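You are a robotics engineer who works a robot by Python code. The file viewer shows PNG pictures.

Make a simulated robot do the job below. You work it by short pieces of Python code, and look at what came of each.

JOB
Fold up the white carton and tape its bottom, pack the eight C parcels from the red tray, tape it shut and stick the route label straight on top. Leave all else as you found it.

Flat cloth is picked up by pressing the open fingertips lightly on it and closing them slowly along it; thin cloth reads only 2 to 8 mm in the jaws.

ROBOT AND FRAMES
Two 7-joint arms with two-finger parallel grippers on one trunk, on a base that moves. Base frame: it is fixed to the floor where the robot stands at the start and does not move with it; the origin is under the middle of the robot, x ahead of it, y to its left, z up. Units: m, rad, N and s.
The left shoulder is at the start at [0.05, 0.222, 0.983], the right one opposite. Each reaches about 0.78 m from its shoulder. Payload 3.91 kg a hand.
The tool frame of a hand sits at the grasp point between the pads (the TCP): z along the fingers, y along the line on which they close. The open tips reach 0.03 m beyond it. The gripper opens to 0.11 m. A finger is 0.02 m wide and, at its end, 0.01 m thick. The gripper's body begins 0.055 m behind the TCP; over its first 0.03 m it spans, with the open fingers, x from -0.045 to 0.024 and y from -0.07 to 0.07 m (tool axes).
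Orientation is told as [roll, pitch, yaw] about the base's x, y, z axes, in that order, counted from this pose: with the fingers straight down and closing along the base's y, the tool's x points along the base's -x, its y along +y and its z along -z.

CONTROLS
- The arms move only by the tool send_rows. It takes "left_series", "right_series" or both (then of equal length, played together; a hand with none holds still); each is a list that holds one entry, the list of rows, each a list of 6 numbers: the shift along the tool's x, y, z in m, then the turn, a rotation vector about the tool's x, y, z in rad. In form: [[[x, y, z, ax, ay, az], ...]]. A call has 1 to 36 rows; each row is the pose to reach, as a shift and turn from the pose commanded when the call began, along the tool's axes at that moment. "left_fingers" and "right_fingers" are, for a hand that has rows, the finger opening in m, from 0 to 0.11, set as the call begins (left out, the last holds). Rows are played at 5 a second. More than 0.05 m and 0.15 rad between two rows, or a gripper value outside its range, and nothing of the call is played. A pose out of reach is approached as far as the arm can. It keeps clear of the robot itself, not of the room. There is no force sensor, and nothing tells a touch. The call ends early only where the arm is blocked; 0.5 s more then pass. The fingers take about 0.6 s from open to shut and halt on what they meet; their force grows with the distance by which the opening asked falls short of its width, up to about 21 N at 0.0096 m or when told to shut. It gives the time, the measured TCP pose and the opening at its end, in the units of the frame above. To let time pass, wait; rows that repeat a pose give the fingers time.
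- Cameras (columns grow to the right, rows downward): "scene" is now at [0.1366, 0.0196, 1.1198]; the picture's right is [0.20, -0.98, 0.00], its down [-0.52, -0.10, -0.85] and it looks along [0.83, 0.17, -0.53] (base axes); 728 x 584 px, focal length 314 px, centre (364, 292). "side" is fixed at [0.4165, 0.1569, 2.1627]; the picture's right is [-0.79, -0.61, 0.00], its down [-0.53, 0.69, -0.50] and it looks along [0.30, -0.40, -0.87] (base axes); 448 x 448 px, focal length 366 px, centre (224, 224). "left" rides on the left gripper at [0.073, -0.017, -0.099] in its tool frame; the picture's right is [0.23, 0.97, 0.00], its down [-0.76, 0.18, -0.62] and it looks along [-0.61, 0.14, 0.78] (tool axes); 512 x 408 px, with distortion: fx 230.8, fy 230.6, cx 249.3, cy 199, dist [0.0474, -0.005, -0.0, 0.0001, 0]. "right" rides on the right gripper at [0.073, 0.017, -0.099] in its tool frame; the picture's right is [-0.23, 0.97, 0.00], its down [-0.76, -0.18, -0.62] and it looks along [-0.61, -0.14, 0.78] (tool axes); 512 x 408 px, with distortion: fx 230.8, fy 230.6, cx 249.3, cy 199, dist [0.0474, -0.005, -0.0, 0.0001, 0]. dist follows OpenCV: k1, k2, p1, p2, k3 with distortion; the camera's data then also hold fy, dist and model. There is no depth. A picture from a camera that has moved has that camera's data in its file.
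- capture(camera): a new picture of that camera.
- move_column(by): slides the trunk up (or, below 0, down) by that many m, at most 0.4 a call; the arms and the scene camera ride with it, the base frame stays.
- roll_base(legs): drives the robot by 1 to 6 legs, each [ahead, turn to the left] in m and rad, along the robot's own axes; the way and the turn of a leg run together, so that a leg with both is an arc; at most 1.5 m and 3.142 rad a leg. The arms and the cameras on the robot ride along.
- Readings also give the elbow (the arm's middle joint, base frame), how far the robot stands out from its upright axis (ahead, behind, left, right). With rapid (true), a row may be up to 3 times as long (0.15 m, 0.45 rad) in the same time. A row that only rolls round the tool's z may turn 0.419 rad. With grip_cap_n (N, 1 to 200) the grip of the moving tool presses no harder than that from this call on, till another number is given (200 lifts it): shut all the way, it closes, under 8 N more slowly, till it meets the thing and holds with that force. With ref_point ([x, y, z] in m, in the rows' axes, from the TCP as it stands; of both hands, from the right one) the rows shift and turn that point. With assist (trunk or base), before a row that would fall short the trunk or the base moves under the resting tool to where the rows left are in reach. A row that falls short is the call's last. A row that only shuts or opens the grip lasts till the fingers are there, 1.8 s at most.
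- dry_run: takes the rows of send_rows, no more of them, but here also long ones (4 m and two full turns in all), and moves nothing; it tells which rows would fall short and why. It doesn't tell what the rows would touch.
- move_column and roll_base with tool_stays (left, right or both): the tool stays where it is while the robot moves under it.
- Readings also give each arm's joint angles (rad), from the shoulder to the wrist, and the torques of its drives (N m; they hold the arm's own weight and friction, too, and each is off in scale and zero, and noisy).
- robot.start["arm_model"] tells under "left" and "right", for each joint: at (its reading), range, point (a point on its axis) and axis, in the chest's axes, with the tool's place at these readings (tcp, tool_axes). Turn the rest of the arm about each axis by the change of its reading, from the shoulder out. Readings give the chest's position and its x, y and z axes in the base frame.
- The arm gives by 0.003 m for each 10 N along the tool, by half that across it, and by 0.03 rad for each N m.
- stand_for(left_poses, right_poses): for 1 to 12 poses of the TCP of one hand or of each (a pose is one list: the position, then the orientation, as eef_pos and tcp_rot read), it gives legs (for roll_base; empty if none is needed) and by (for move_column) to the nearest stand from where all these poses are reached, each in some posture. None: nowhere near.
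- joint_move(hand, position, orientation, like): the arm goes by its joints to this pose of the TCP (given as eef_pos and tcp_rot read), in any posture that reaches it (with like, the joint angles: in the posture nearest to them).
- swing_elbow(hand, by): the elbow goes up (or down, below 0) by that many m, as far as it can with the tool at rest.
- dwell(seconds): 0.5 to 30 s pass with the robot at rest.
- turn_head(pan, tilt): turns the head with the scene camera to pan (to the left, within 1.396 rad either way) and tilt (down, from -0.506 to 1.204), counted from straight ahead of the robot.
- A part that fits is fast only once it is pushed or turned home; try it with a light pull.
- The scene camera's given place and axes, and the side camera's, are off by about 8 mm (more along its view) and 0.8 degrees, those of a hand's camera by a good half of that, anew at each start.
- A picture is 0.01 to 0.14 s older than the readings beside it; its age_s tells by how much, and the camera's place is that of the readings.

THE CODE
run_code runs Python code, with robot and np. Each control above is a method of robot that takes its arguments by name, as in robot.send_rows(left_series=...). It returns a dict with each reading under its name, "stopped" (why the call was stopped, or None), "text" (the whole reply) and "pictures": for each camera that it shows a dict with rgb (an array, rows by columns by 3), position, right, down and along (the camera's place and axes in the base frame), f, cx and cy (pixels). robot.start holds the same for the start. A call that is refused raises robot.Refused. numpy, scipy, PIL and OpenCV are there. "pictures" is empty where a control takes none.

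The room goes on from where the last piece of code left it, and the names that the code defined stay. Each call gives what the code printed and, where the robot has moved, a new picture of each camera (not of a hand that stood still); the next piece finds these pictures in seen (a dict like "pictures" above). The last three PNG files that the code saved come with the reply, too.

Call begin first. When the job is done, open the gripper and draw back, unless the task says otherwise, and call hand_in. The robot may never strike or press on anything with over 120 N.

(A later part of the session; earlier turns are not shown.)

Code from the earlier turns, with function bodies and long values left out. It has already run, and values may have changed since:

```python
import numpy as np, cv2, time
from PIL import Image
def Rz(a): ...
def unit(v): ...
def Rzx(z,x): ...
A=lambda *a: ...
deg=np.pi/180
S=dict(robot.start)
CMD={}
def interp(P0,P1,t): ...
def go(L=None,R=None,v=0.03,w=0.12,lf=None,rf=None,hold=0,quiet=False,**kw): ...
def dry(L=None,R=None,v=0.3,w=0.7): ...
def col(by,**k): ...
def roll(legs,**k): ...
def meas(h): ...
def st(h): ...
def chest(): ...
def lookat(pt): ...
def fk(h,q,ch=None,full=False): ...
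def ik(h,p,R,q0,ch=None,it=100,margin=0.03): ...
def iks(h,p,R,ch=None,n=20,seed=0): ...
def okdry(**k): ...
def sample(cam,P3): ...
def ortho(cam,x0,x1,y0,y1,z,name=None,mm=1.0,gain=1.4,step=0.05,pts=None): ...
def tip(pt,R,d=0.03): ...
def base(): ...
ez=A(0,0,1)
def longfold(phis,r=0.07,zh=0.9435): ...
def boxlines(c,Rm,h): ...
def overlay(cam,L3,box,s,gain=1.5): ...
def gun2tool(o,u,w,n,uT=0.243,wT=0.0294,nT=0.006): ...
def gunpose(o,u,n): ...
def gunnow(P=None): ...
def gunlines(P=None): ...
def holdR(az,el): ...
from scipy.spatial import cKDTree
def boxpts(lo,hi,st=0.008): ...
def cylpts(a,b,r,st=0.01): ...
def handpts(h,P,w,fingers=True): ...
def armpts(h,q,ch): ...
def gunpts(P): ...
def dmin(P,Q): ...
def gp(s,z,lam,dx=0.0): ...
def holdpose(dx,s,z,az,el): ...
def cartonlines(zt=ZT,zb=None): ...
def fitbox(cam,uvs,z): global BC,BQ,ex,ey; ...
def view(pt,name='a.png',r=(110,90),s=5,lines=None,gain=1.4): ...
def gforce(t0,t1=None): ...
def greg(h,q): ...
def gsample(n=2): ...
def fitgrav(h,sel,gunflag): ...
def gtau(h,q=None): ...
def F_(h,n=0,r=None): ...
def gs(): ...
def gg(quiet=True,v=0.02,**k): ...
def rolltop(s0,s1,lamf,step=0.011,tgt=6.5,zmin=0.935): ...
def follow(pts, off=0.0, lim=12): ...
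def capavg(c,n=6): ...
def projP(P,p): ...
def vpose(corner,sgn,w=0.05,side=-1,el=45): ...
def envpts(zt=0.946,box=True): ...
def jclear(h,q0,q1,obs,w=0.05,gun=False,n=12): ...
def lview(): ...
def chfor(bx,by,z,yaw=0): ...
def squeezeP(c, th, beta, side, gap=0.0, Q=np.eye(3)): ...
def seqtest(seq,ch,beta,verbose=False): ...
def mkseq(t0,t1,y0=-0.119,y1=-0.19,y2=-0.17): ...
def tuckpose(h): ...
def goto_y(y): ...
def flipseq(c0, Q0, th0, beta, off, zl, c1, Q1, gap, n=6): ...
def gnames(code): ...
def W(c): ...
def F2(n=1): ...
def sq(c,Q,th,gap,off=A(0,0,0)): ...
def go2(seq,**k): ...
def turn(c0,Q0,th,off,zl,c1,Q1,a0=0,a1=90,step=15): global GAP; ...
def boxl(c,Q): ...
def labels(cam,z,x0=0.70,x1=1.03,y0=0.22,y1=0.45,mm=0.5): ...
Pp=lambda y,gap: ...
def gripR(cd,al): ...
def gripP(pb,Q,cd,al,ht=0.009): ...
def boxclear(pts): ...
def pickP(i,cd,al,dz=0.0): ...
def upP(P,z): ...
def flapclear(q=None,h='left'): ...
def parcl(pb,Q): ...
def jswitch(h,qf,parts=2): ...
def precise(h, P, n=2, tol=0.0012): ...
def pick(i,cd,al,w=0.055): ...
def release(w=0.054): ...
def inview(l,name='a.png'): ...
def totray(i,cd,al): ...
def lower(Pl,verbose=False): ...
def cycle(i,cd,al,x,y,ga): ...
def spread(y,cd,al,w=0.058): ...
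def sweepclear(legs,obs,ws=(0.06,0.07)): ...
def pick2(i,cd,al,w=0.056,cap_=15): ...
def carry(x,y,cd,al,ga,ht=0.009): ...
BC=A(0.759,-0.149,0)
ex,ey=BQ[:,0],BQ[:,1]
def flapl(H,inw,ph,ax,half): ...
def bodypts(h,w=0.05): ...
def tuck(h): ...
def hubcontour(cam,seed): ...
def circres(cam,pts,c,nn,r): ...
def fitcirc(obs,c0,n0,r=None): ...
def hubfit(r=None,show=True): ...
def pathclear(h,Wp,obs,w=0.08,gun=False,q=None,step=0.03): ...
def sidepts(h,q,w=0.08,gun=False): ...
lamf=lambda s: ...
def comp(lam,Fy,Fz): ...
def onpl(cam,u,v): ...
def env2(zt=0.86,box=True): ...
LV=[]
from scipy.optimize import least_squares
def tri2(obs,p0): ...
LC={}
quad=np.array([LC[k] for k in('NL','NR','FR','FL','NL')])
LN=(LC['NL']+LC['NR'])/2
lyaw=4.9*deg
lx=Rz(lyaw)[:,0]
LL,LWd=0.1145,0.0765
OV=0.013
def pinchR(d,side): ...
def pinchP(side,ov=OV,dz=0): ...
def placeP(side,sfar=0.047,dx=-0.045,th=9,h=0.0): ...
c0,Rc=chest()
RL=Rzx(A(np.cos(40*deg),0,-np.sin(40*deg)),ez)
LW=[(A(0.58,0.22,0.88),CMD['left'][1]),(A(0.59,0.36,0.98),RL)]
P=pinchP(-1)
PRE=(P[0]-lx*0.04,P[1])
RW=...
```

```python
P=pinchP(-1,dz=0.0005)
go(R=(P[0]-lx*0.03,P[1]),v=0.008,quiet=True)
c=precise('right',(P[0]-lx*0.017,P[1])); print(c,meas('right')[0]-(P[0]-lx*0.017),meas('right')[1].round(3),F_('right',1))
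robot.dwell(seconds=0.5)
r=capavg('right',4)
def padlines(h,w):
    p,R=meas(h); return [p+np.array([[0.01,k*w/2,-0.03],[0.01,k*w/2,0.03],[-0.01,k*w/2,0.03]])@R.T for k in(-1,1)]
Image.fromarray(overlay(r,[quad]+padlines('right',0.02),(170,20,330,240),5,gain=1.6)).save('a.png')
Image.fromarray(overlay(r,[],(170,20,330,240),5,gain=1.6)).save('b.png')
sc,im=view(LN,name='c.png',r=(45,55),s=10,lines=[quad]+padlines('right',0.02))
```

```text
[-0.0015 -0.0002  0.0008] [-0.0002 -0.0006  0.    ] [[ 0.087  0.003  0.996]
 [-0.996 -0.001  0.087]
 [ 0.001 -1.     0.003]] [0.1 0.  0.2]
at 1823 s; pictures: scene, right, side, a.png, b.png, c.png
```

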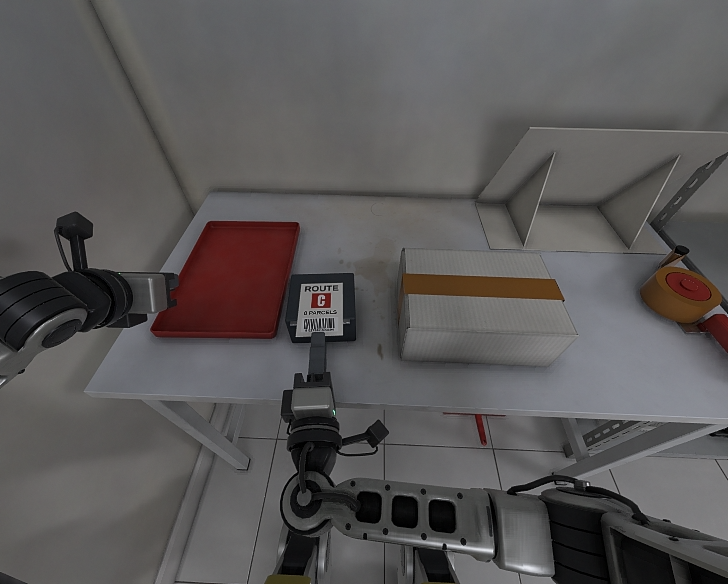

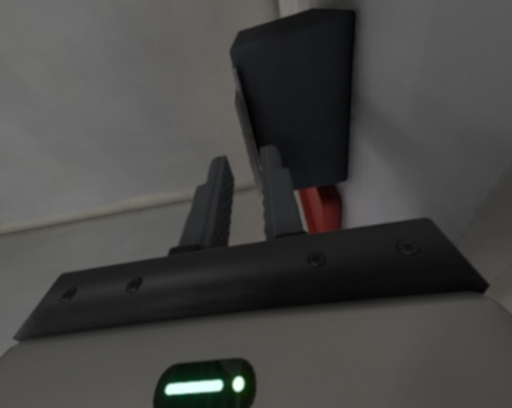

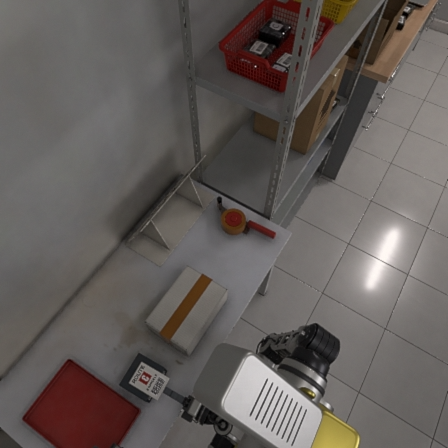

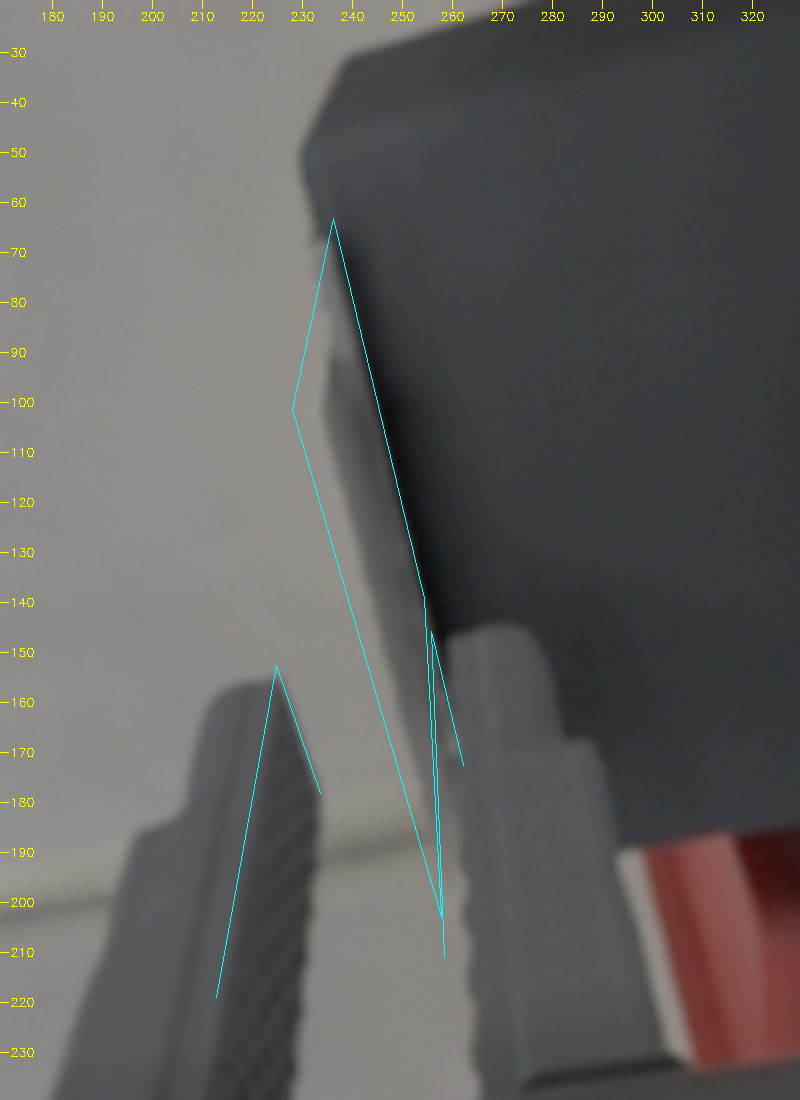

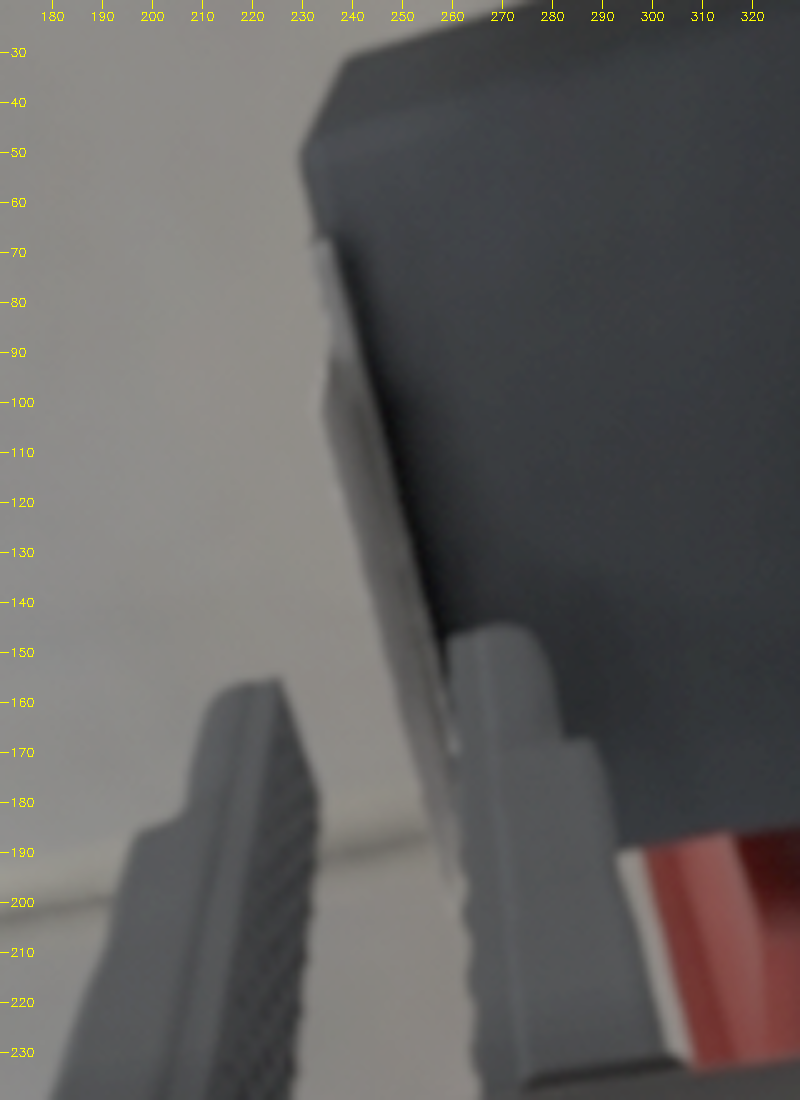

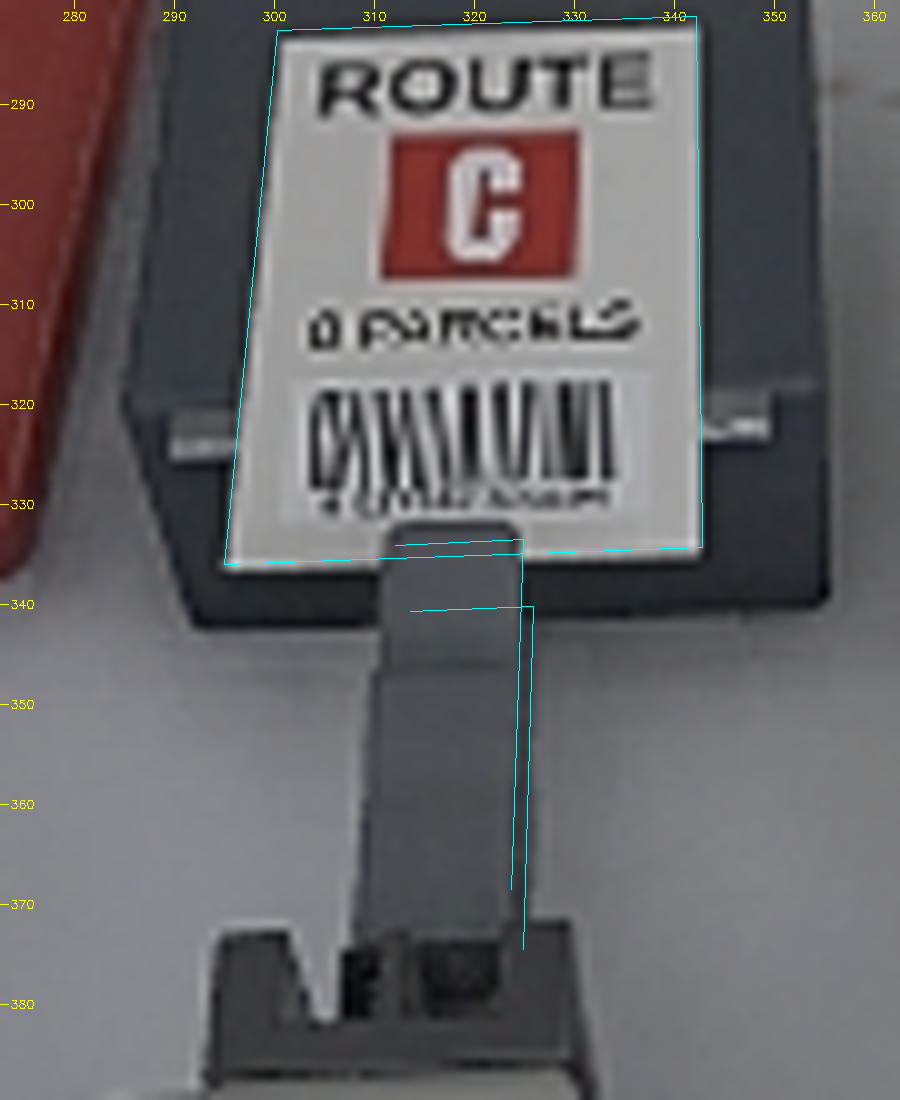

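```python
P=pinchP(-1,dz=-0.0012)
go(R=(P[0]+c-lx*0.017,P[1]),v=0.004,quiet=True)
go(R=(P[0]+c,P[1]),v=0.004,quiet=True); print(meas('right')[0]-P[0],F_('right',1))
e=P[0]-meas('right')[0]
if np.linalg.norm(e)>0.001:
    c=c+0.8*e; go(R=(P[0]+c,P[1]),v=0.004,quiet=True); print(meas('right')[0]-P[0],F_('right',1))
go(R=CMD['right'],rf=0.008,hold=3,quiet=True)
r0=capavg('right',3)
Image.fromarray(overlay(r0,[],(170,20,330,240),5,gain=1.6)).save('a.png')
sc,im=view(LN,name='c.png',r=(45,55),s=10,lines=[quad])
print(st('right'))
```

```text
[-0.0014 -0.0003 -0.    ] [-0.5 -0.1  0.3]
[ 0.0003 -0.0006 -0.0005] [-0.3 -0.   0.3]
R p=[0.6502 0.1195 0.8256] z=[1.   0.09 0.  ] y=[ 0. -0. -1.] w=0.0078 err=[ 0.9 -0.6 -1. ] 0.004 q=[ 0.33  0.04 -1.5   1.49 -1.25 -1.38  0.09] el=[ 0.42 -0.18  0.87]
at 1827 s; pictures: scene, right, side, a.png, c.png
```

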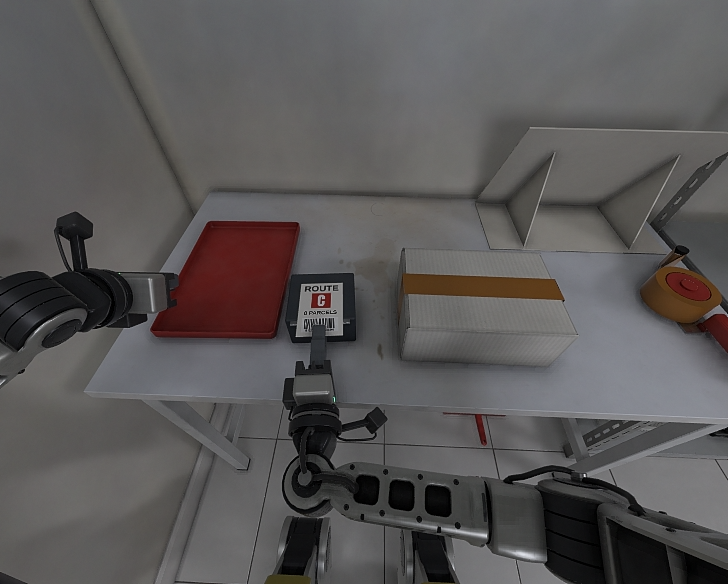

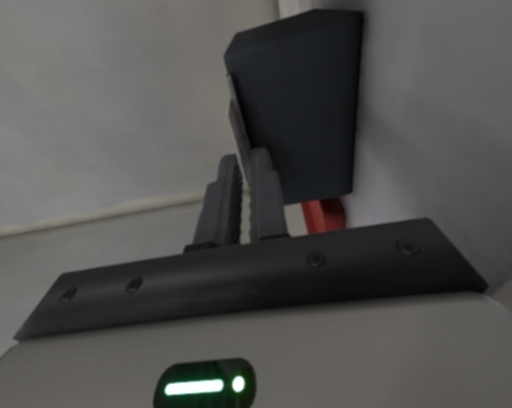

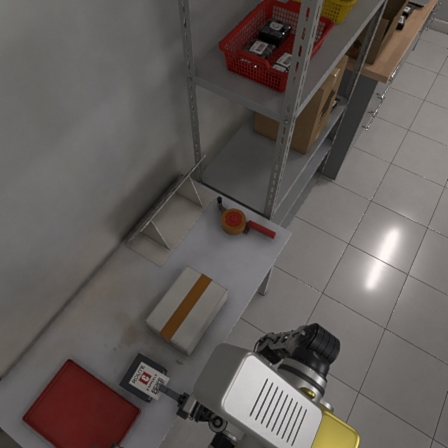

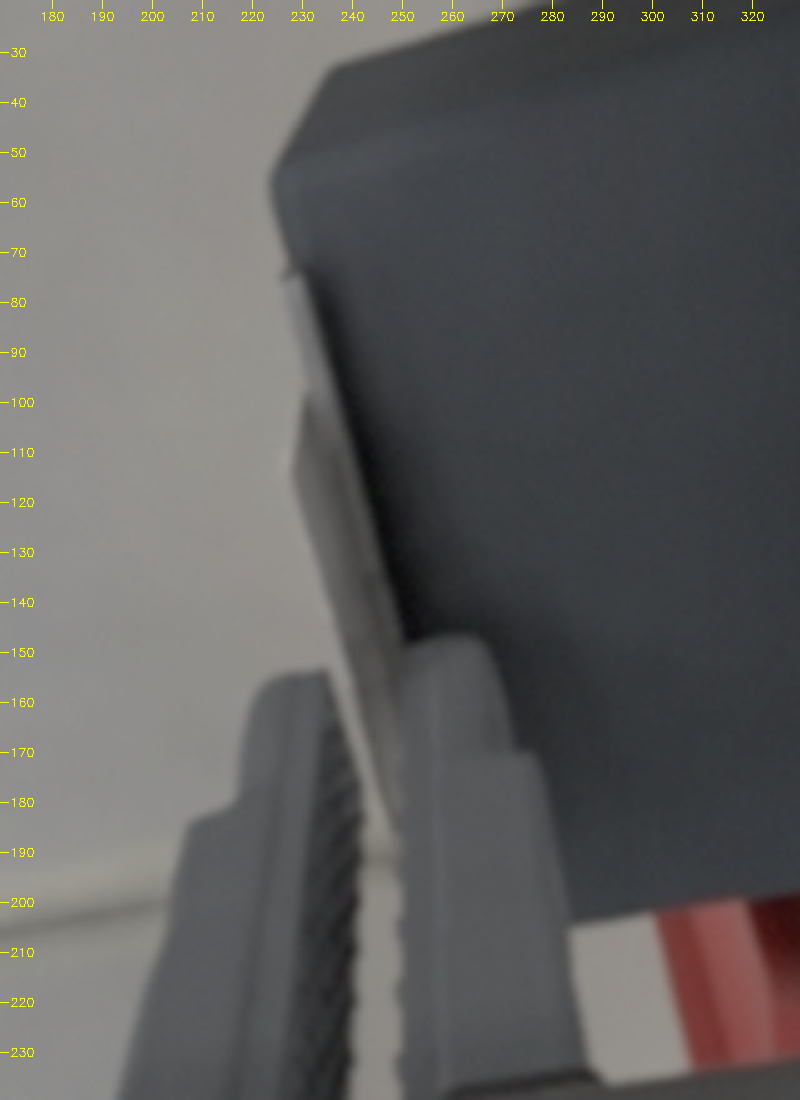

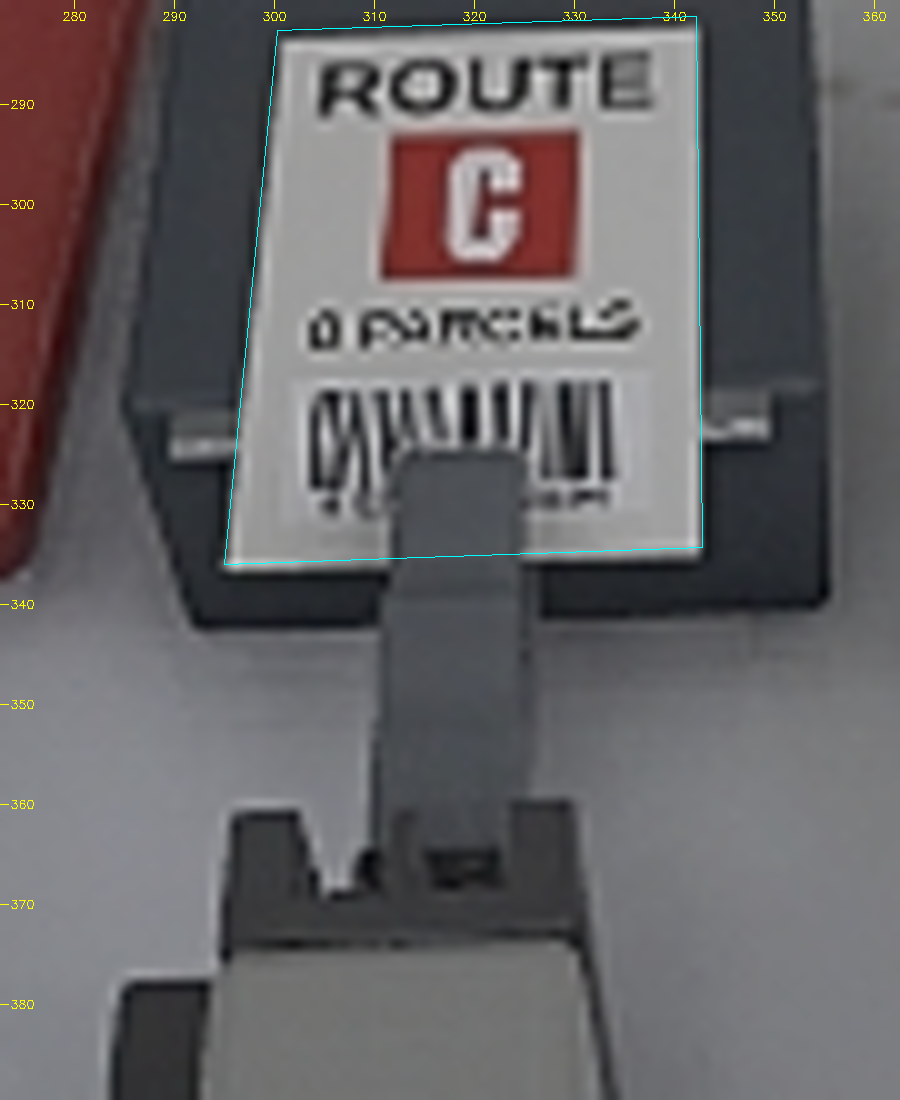

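```python
go(R=CMD['right'],rf=0.0,hold=4,grip_cap_n=200); print(F_('right',1))
LGRIP=meas('right')
sc0,im0=view(LN,name=None,r=(45,55),s=6,lines=[quad])
p0,R0_=CMD['right']
for d in (A(-0.001,0,0.002),A(-0.003,0,0.005),A(-0.006,0,0.009),A(-0.01,0,0.015)):
    go(R=(p0+Rz(lyaw)@d,R0_),v=0.003,quiet=True); F=F_('right',1); print(d,np.round(meas('right')[0]-LGRIP[0],4),F)
    if np.linalg.norm(F)>6: break
print(st('right'))
sc1,im1=view(LN,name=None,r=(45,55),s=6,lines=[quad])
Image.fromarray(np.hstack([im0,im1])).save('c.png')
r0=capavg('right',3)
Image.fromarray(overlay(r0,[],(150,20,350,240),5,gain=1.6)).save('a.png')
```

```text
R p=[0.6504 0.12   0.8256] z=[1.   0.09 0.  ] y=[ 0. -0. -1.] w=0.0001 err=[ 1.1  0.  -1. ] 0.004 q=[ 0.33  0.04 -1.5   1.49 -1.25 -1.38  0.09] el=[ 0.42 -0.18  0.87]
[-0.2  0.   0. ]
[-0.001  0.     0.002] [-0.0015  0.0002  0.0017] [-0.2 -0.1  0.1]
[-0.003  0.     0.005] [-0.0039 -0.0016  0.0055] [0.2 0.1 0.2]
[-0.006  0.     0.009] [-0.006  -0.0008  0.0094] [-0.3  0.   0.3]
[-0.01   0.     0.015] [-0.0115  0.0002  0.0157] [-0.   0.2  0.3]
R p=[0.6389 0.1203 0.8413] z=[1.   0.09 0.  ] y=[ 0. -0. -1.] w=0.0001 err=[-0.4  1.1 -0.3] 0.004 q=[ 0.33  0.05 -1.51  1.57 -1.24 -1.41  0.03] el=[ 0.42 -0.18  0.87]
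at 1834 s; pictures: scene, right, side, c.png, a.png
```

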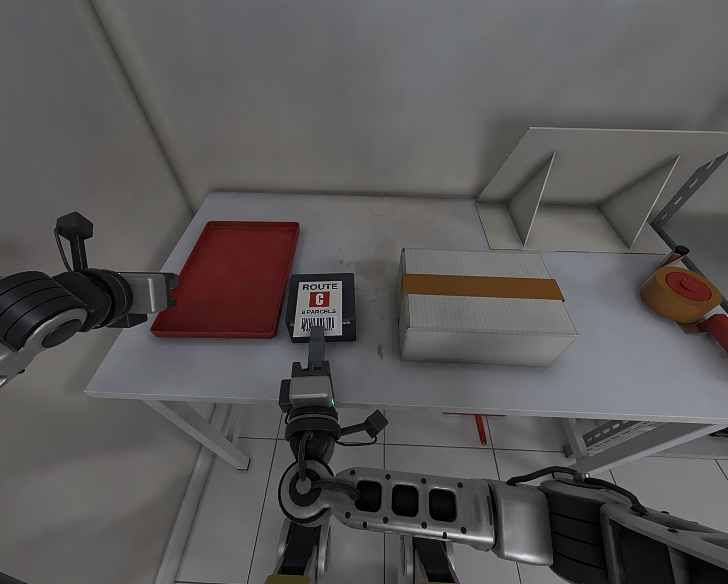

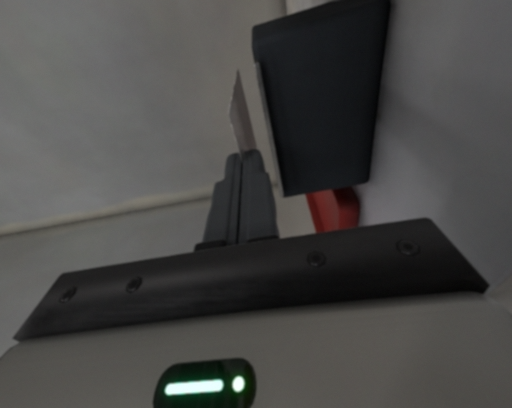

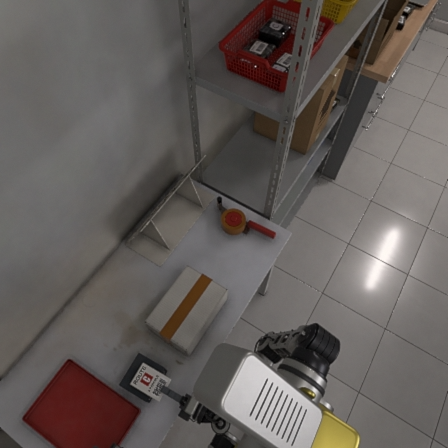

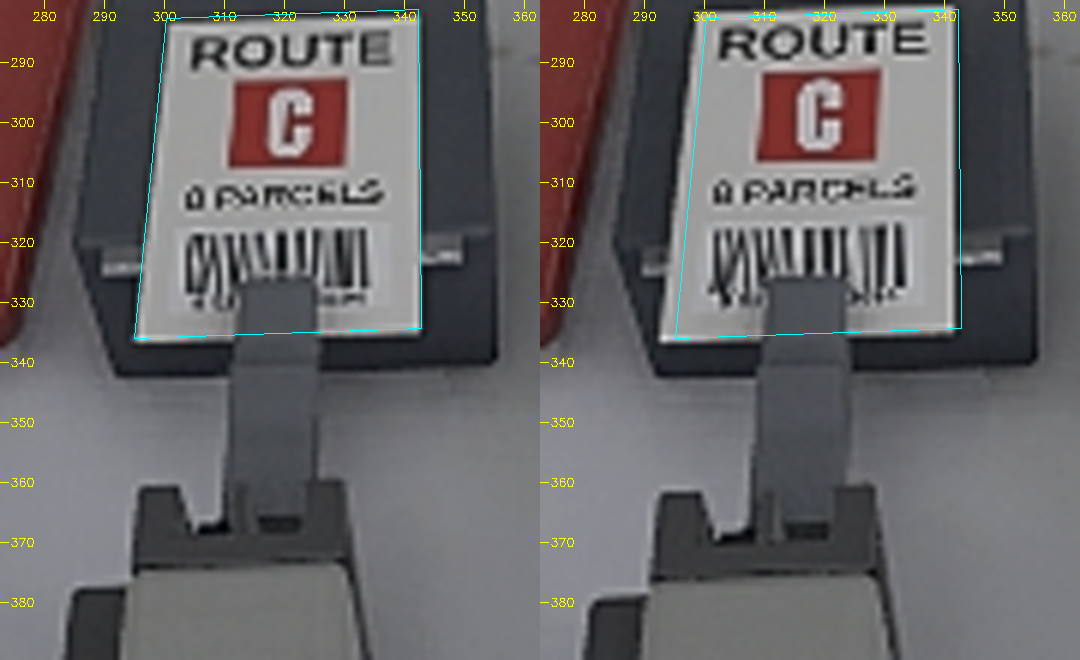

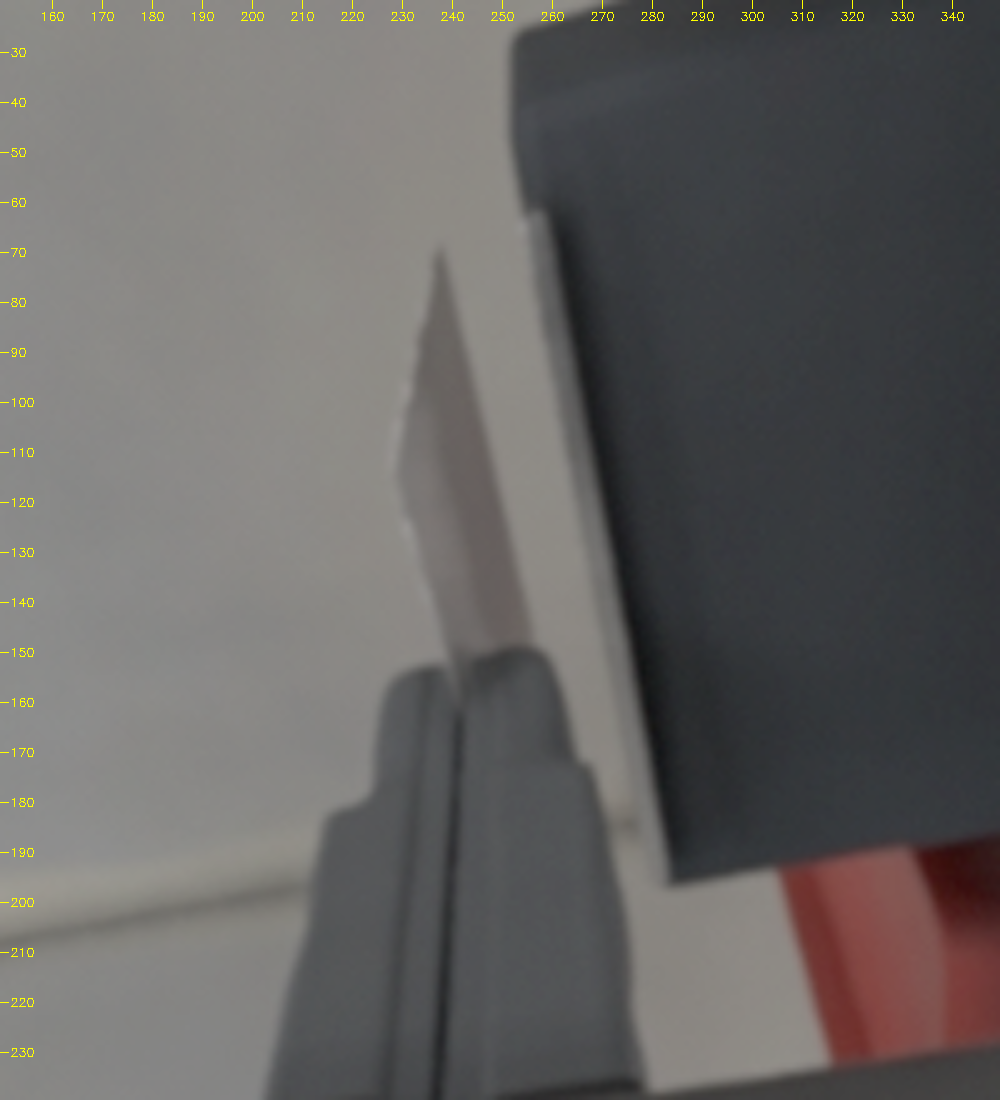

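```python
def labelpts(P,ov=OV):
    p,R=P; g=np.array([[a,0,0.03-ov+b] for a in np.linspace(-LWd/2,LWd/2,6) for b in np.linspace(0,LL,8)]); return p+g@R.T
P=CMD['right']; RW=[upP(P,0.90),(A(0.68,0.10,0.97),P[1])]
q=pathclear('right',RW,np.vstack([env2(),bodypts('left',0)]),w=0.0)
if okdry(R=RW): go(R=RW,v=0.015)
PP=placeP(-1,sfar=0.049,th=8.5); PPU=(PP[0]+A(0,-0.01,0.10),PP[1])
q0=np.array(S['right_joint angles']); obs=np.vstack([env2(),bodypts('left',0)]); t=cKDTree(obs)
for seed in ([0.7,0.9,-1.0,1.3,-0.7,1.6,0],[1.1,1.1,-1.5,1.3,-0.2,1.4,-0.3],[0.5,0.7,-0.4,1.3,-1.0,1.7,0.1]):
    q1,ok=ik('right',*PPU,np.array(seed),None); q2,ok2=ik('right',*PP,q1,None); print(ok,q1.round(2),ok2,q2.round(2),fk('right',q2,None,True)[2][3].round(2))
    print(jclear('right',q0,q1,obs,w=0.0))
    print([(fk('right',q0+(q1-q0)*a,None)[0].round(2).tolist(),round(t.query(labelpts(fk('right',q0+(q1-q0)*a,None)[:2]))[0].min(),3)) for a in np.linspace(0,1,6)])
RW2=[(A(0.76,-0.03,0.98),interp(CMD['right'],PPU,0.33)[1]),(A(0.76,-0.14,0.98),interp(CMD['right'],PPU,0.66)[1]),PPU]
pathclear('right',RW2+[PP],obs,w=0.0); print(dry(R=RW2+[PP]))
```

```text
True [0.639 0.119 0.9  ] [ 0.36  0.05 -1.47  1.76 -1.19 -1.44 -0.17] clear 0.058
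True [0.68 0.1  0.97] [ 0.46  0.07 -1.34  1.93 -1.02 -1.42 -0.36] clear 0.072
R p=[0.6812 0.0999 0.9685] z=[1.   0.09 0.  ] y=[ 0. -0. -1.] w=0.0001 err=[ 1.2 -0.1 -1.5] 0.002 q=[ 0.46  0.08 -1.34  1.93 -1.02 -1.41 -0.36] el=[ 0.46 -0.19  0.89]
True [ 0.67  1.1  -0.78  1.37 -0.48  1.41 -0.09] True [ 0.59  0.93 -0.84  1.15 -0.55  1.45 -0.3 ] [ 0.44 -0.42  1.  ]
[0.08, 0.05, 0.028, 0.009, 0.001, 0.001, 0.002, 0.002, 0.001, 0.001, 0.022, 0.059]
[([0.68, 0.1, 0.97], np.float64(0.134)), ([0.74, 0.09, 0.93], np.float64(0.094)), ([0.78, 0.05, 0.89], np.float64(0.051)), ([0.79, -0.03, 0.88], np.float64(0.021)), ([0.77, -0.13, 0.91], np.float64(0.032)), ([0.71, -0.24, 0.98], np.float64(0.096))]
True [ 1.13  1.19 -1.46  1.37 -0.18  1.34 -0.3 ] True [ 0.97  1.02 -1.51  1.15 -0.16  1.37 -0.53] [ 0.47 -0.43  1.05]
[0.08, 0.049, 0.018, 0.003, 0.002, 0.001, 0.002, 0.0, 0.001, 0.002, 0.016, 0.059]
[([0.68, 0.1, 0.97], np.float64(0.134)), ([0.72, 0.11, 0.92], np.float64(0.076)), ([0.75, 0.07, 0.86], np.float64(0.004)), ([0.76, -0.01, 0.85], np.float64(0.004)), ([0.75, -0.12, 0.89], np.float64(0.001)), ([0.71, -0.24, 0.98], np.float64(0.096))]
True [ 0.43  0.84 -0.21  1.37 -0.86  1.6   0.14] True [ 0.39  0.72 -0.28  1.15 -0.96  1.63 -0.11] [ 0.43 -0.38  0.95]
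[0.08, 0.062, 0.048, 0.02, 0.006, 0.001, 0.002, 0.002, 0.009, 0.02, 0.035, 0.059]
[([0.68, 0.1, 0.97], np.float64(0.134)), ([0.76, 0.09, 0.96], np.float64(0.126)), ([0.8, 0.04, 0.94], np.float64(0.099)), ([0.81, -0.03, 0.94], np.float64(0.077)), ([0.78, -0.13, 0.95], np.float64(0.08)), ([0.71, -0.24, 0.98], np.float64(0.096))]
True [ 0.76 -0.03  0.98] [ 0.67  0.8  -1.15  2.11 -0.46 -0.59 -0.21] clear 0.048
True [ 0.76 -0.14  0.98] [ 0.63  1.11 -0.91  1.82 -0.41  0.46 -0.08] clear 0.053
True [ 0.713 -0.24   0.975] [ 0.75  1.13 -0.9   1.37 -0.42  1.39 -0.14] clear 0.055
True [ 0.713 -0.23   0.875] [ 0.65  0.96 -0.96  1.15 -0.48  1.42 -0.34] clear 0.001
every row is in reach
at 1837 s; pictures: scene, right, side
```

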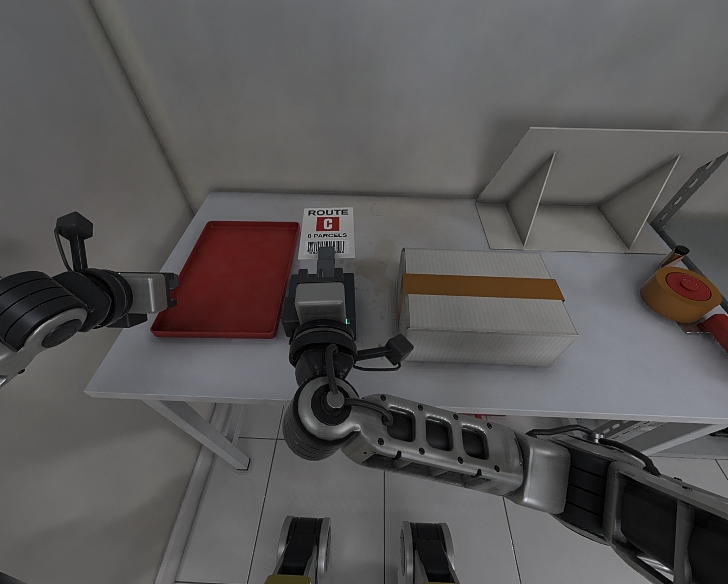

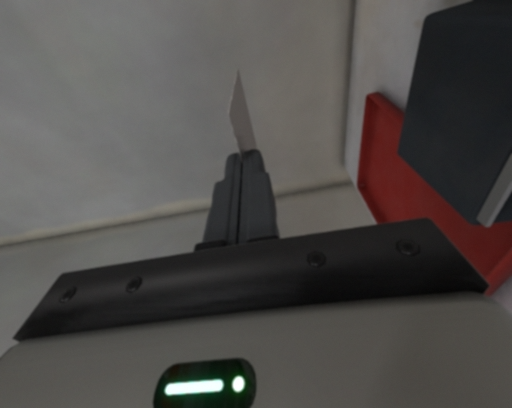

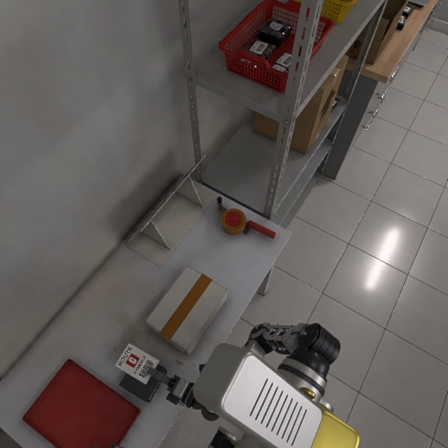

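```python
lookat(BC+ez*0.855); robot.dwell(seconds=0.5)
SC0=capavg('scene',4)
ortho(SC0,0.645,0.875,-0.31,0.01,0.855,'a.png',mm=0.25,gain=1.3,step=0.02,pts=[BC+ex*a*0.0925+ey*b*0.1325 for a in(-1,0,1) for b in (-1,0,1)])
RW2=[(A(0.76,-0.03,1.0),interp(CMD['right'],PPU,0.33)[1]),(A(0.76,-0.14,1.0),interp(CMD['right'],PPU,0.66)[1]),PPU]
if okdry(R=RW2): go(R=RW2,v=0.015,w=0.06)
print(F2())
```

```text
R p=[ 0.7138 -0.2403  0.9727] z=[ 0.01  0.99 -0.14] y=[-0.   -0.14 -0.99] w=0.0001 err=[ 0.3 -0.6 -2.7] 0.007 q=[ 0.87  1.16 -1.1   1.36 -0.32  1.37 -0.21] el=[ 0.43 -0.45  1.07]
(array([-0.6,  0.1,  0.7]), array([0.3, 1. , 0.2]))
at 1845 s; pictures: scene, right, side, a.png
```

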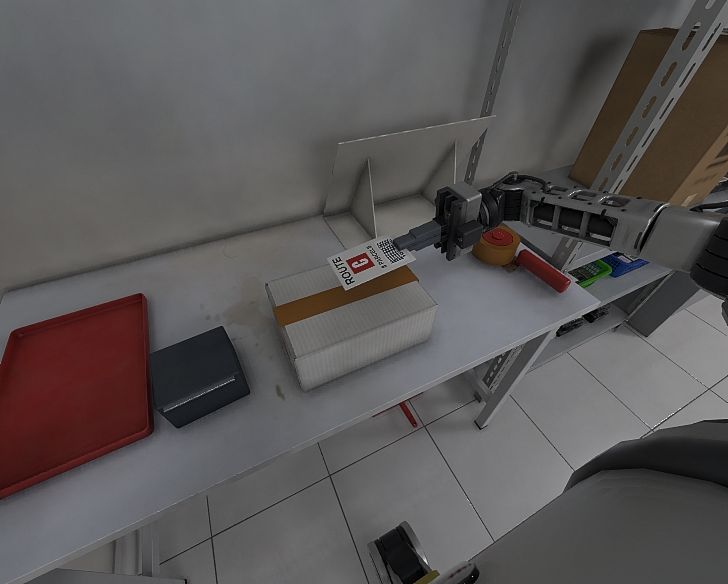

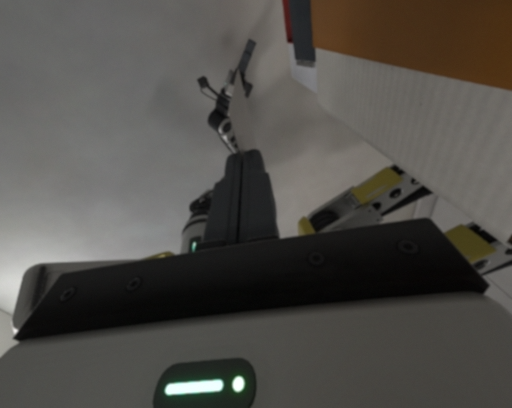

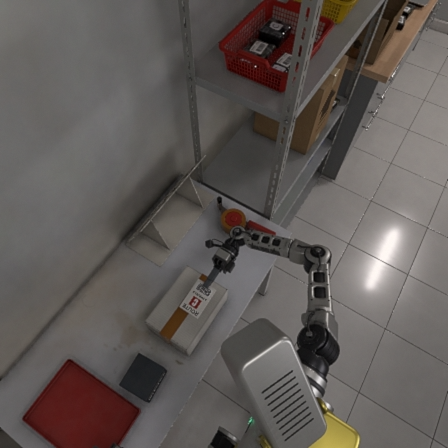

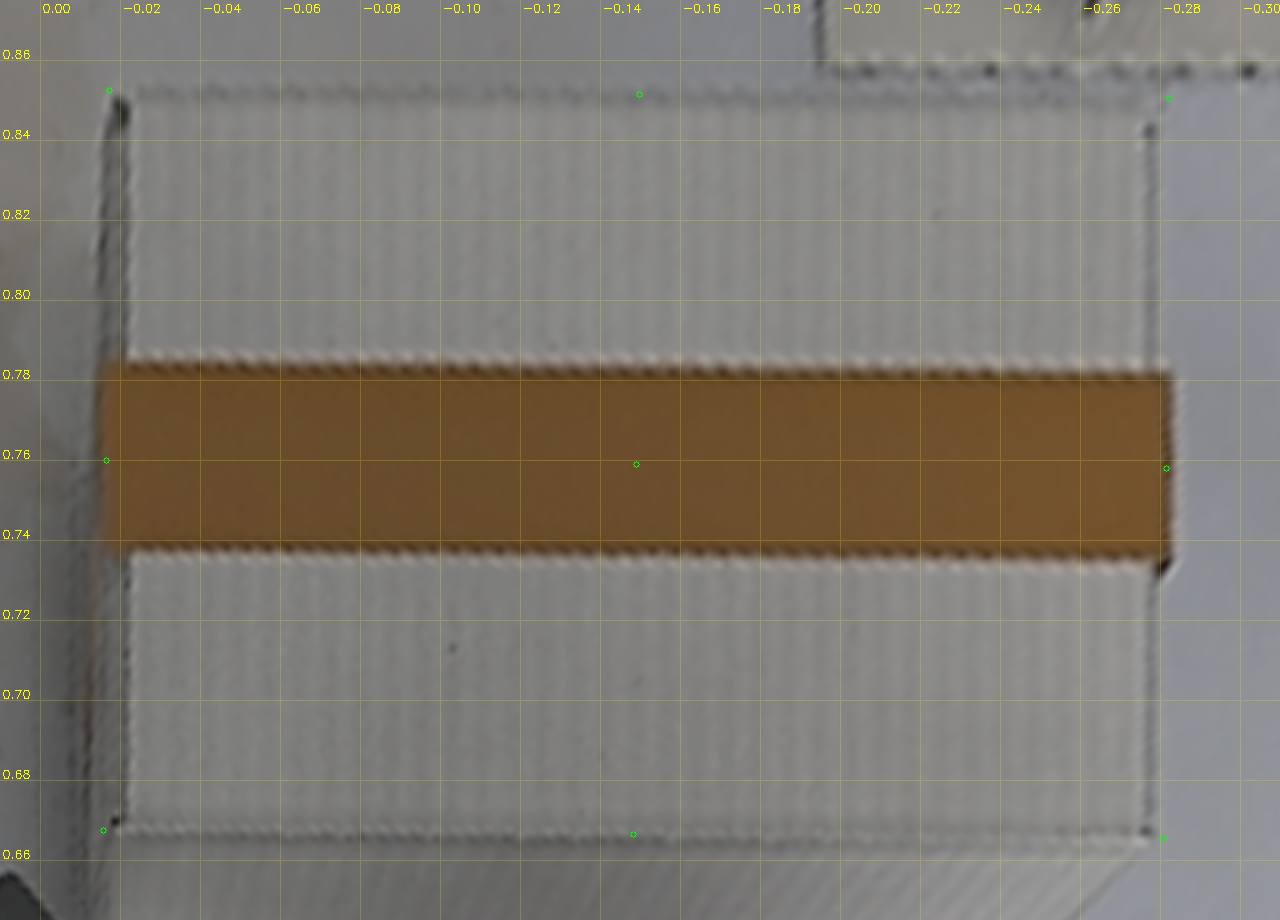

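```python
from scipy.ndimage import gaussian_filter
# template of the label, in label axes (a along length from the centre, b to the left)
ga,gb=np.meshgrid(np.arange(-0.0545,0.0546,0.0007),np.arange(-0.0355,0.0356,0.0007),indexing='ij')
def lsample(cam,c,d,l):
    im,ok=sample(cam,c+ga[...,None]*d+gb[...,None]*l); return im.astype(float)
c_=np.mean([LC[k] for k in('NL','NR','FR','FL')],0); d_=unit(LC['FL']+LC['FR']-LC['NL']-LC['NR']); l_=unit(LC['FL']+LC['NL']-LC['FR']-LC['NR'])
TPL=lsample(LV[1],c_,d_,l_)
def lframe(P,ov=OV):
    p,R=P; return p+R[:,2]*(0.03-ov+LL/2),R[:,2],-R[:,0]
def lfit(cam,c,d,l,mask=None,sig=(4,2,1.2)):
    n=np.cross(d,l); m=np.ones(ga.shape,bool) if mask is None else mask; x=np.zeros(3)
    def fr(x):
        dd=d*np.cos(x[2]/60)+l*np.sin(x[2]/60); return c+d*x[0]/1000+l*x[1]/1000,dd,np.cross(n,dd)
    for s in sig:
        T=gaussian_filter(TPL[...,1],s)[m]; T=(T-T.mean())/T.std()
        def f(x):
            I=gaussian_filter(lsample(cam,*fr(x))[...,1],s)[m]; return (I-I.mean())/I.std()-T
        r=least_squares(f,x,diff_step=None,jac=lambda x: np.column_stack([(f(x+e*0.3)-f(x-e*0.3))/0.6 for e in np.eye(3)])); x=r.x
    return fr(x),np.round(x,2),round(1-np.mean(r.fun**2)/2,3)
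def lreport(c,d,l):
    o=c-BC; print('dx %.4f s %.4f z %.4f yaw to carton %.2f deg'%(o@ex,o@ey,o[2],np.arctan2(-d@ex,d@ey)/deg))
def lquad(c,d,l): return np.array([c+a*d*LL/2+b*l*LWd/2 for a,b in((-1,-1),(-1,1),(1,1),(1,-1),(-1,-1))])
MH=~((ga<-0.025)&(np.abs(gb)<0.03))
SF,DXL,THL=0.049,-0.044,8.5
PP=placeP(-1,sfar=SF,dx=DXL,th=THL)
go(R=(PP[0]+A(0,-0.008,0.022),PP[1]),v=0.012)
HL1=holdpose(DXL,SF-0.005,0.8565,-90,45); print(HL1)
LW=[(A(0.73,0.22,0.99),interp(CMD['left'],HL1,0.4)[1]),(A(0.72,0.02,0.96),HL1[1]),(HL1[0]+A(0,0.02,0.055),HL1[1])]
q=pathclear('left',LW,np.vstack([env2(),bodypts('right',0),labelpts(meas('right'))]),w=0.0)
if okdry(L=LW): go(L=LW,v=0.02,w=0.08)
robot.dwell(seconds=0.5)
sc=capavg('scene',3); l=capavg('left',3)
for cam in (sc,l):
    fr,x,q_=lfit(cam,*lframe(meas('right')),mask=MH); print(x,q_); lreport(*fr)
lreport(*lframe(meas('right')))
Image.fromarray(overlay(l,[lquad(*lframe(meas('right')))]+cartonlines(0.855),(60,0,460,260),3,gain=1.5)).save('b.png')
sc,im=view(BC+ez*0.86+ex*DXL,r=(110,80),s=6,lines=[lquad(*lframe(meas('right')))])
```

```text
R p=[ 0.7144 -0.2386  0.8963] z=[ 0.01  0.99 -0.14] y=[-0.   -0.14 -0.99] w=0.0001 err=[-0.  -0.9 -1.1] 0.007 q=[ 0.77  1.03 -1.12  1.18 -0.36  1.41 -0.37] el=[ 0.45 -0.44  1.04]
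(array([ 0.7154, -0.0906,  0.8848]), array([[-0.0049, -1.    , -0.0049],
       [-0.7071,  0.007 , -0.7071],
       [ 0.7071,  0.    , -0.7071]]))
True [0.73 0.22 0.99] [ 0.5   0.94 -0.43  2.23  0.99 -1.2  -2.9 ] clear 0.073
False [0.72 0.02 0.96] [ 2.02  0.37 -2.37  1.72 -0.12  0.42 -1.4 ] clear 0.075
True [ 0.715 -0.071  0.94 ] [ 1.93  0.11 -2.32  1.57 -0.07  0.33 -1.31] clear 0.042
left hand would fall short: row 2, 3, 4 (row 2: joint 7 at its end (1 is at the shoulder); short by 0.006 m and 0.035 rad; another posture of the arm reaches the last pose; with assist the robot looks for a place from which the rows are in reach)
[ 0.92 -1.7  -0.63] 0.921
dx -0.0419 s -0.0155 z 0.8855 yaw to carton -0.88 deg
code222:17: RuntimeWarning: invalid value encountered in divide
  I=gaussian_filter(lsample(cam,*fr(x))[...,1],s)[m]; return (I-I.mean())/I.std()-T
Traceback (most recent call last):
  File "code222", line 34, in <module>
    fr,x,q_=lfit(cam,*lframe(meas('right')),mask=MH); print(x,q_); lreport(*fr)
            ~~~~^^^^^^^^^^^^^^^^^^^^^^^^^^^^^^^^^^^^
  File "code222", line 18, in lfit
    r=least_squares(f,x,diff_step=None,jac=lambda x: np.column_stack([(f(x+e*0.3)-f(x-e*0.3))/0.6 for e in np.eye(3)])); x=r.x
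ValueError: Residuals are not finite in the initial point.
at 1848 s; pictures: scene, right, side
```

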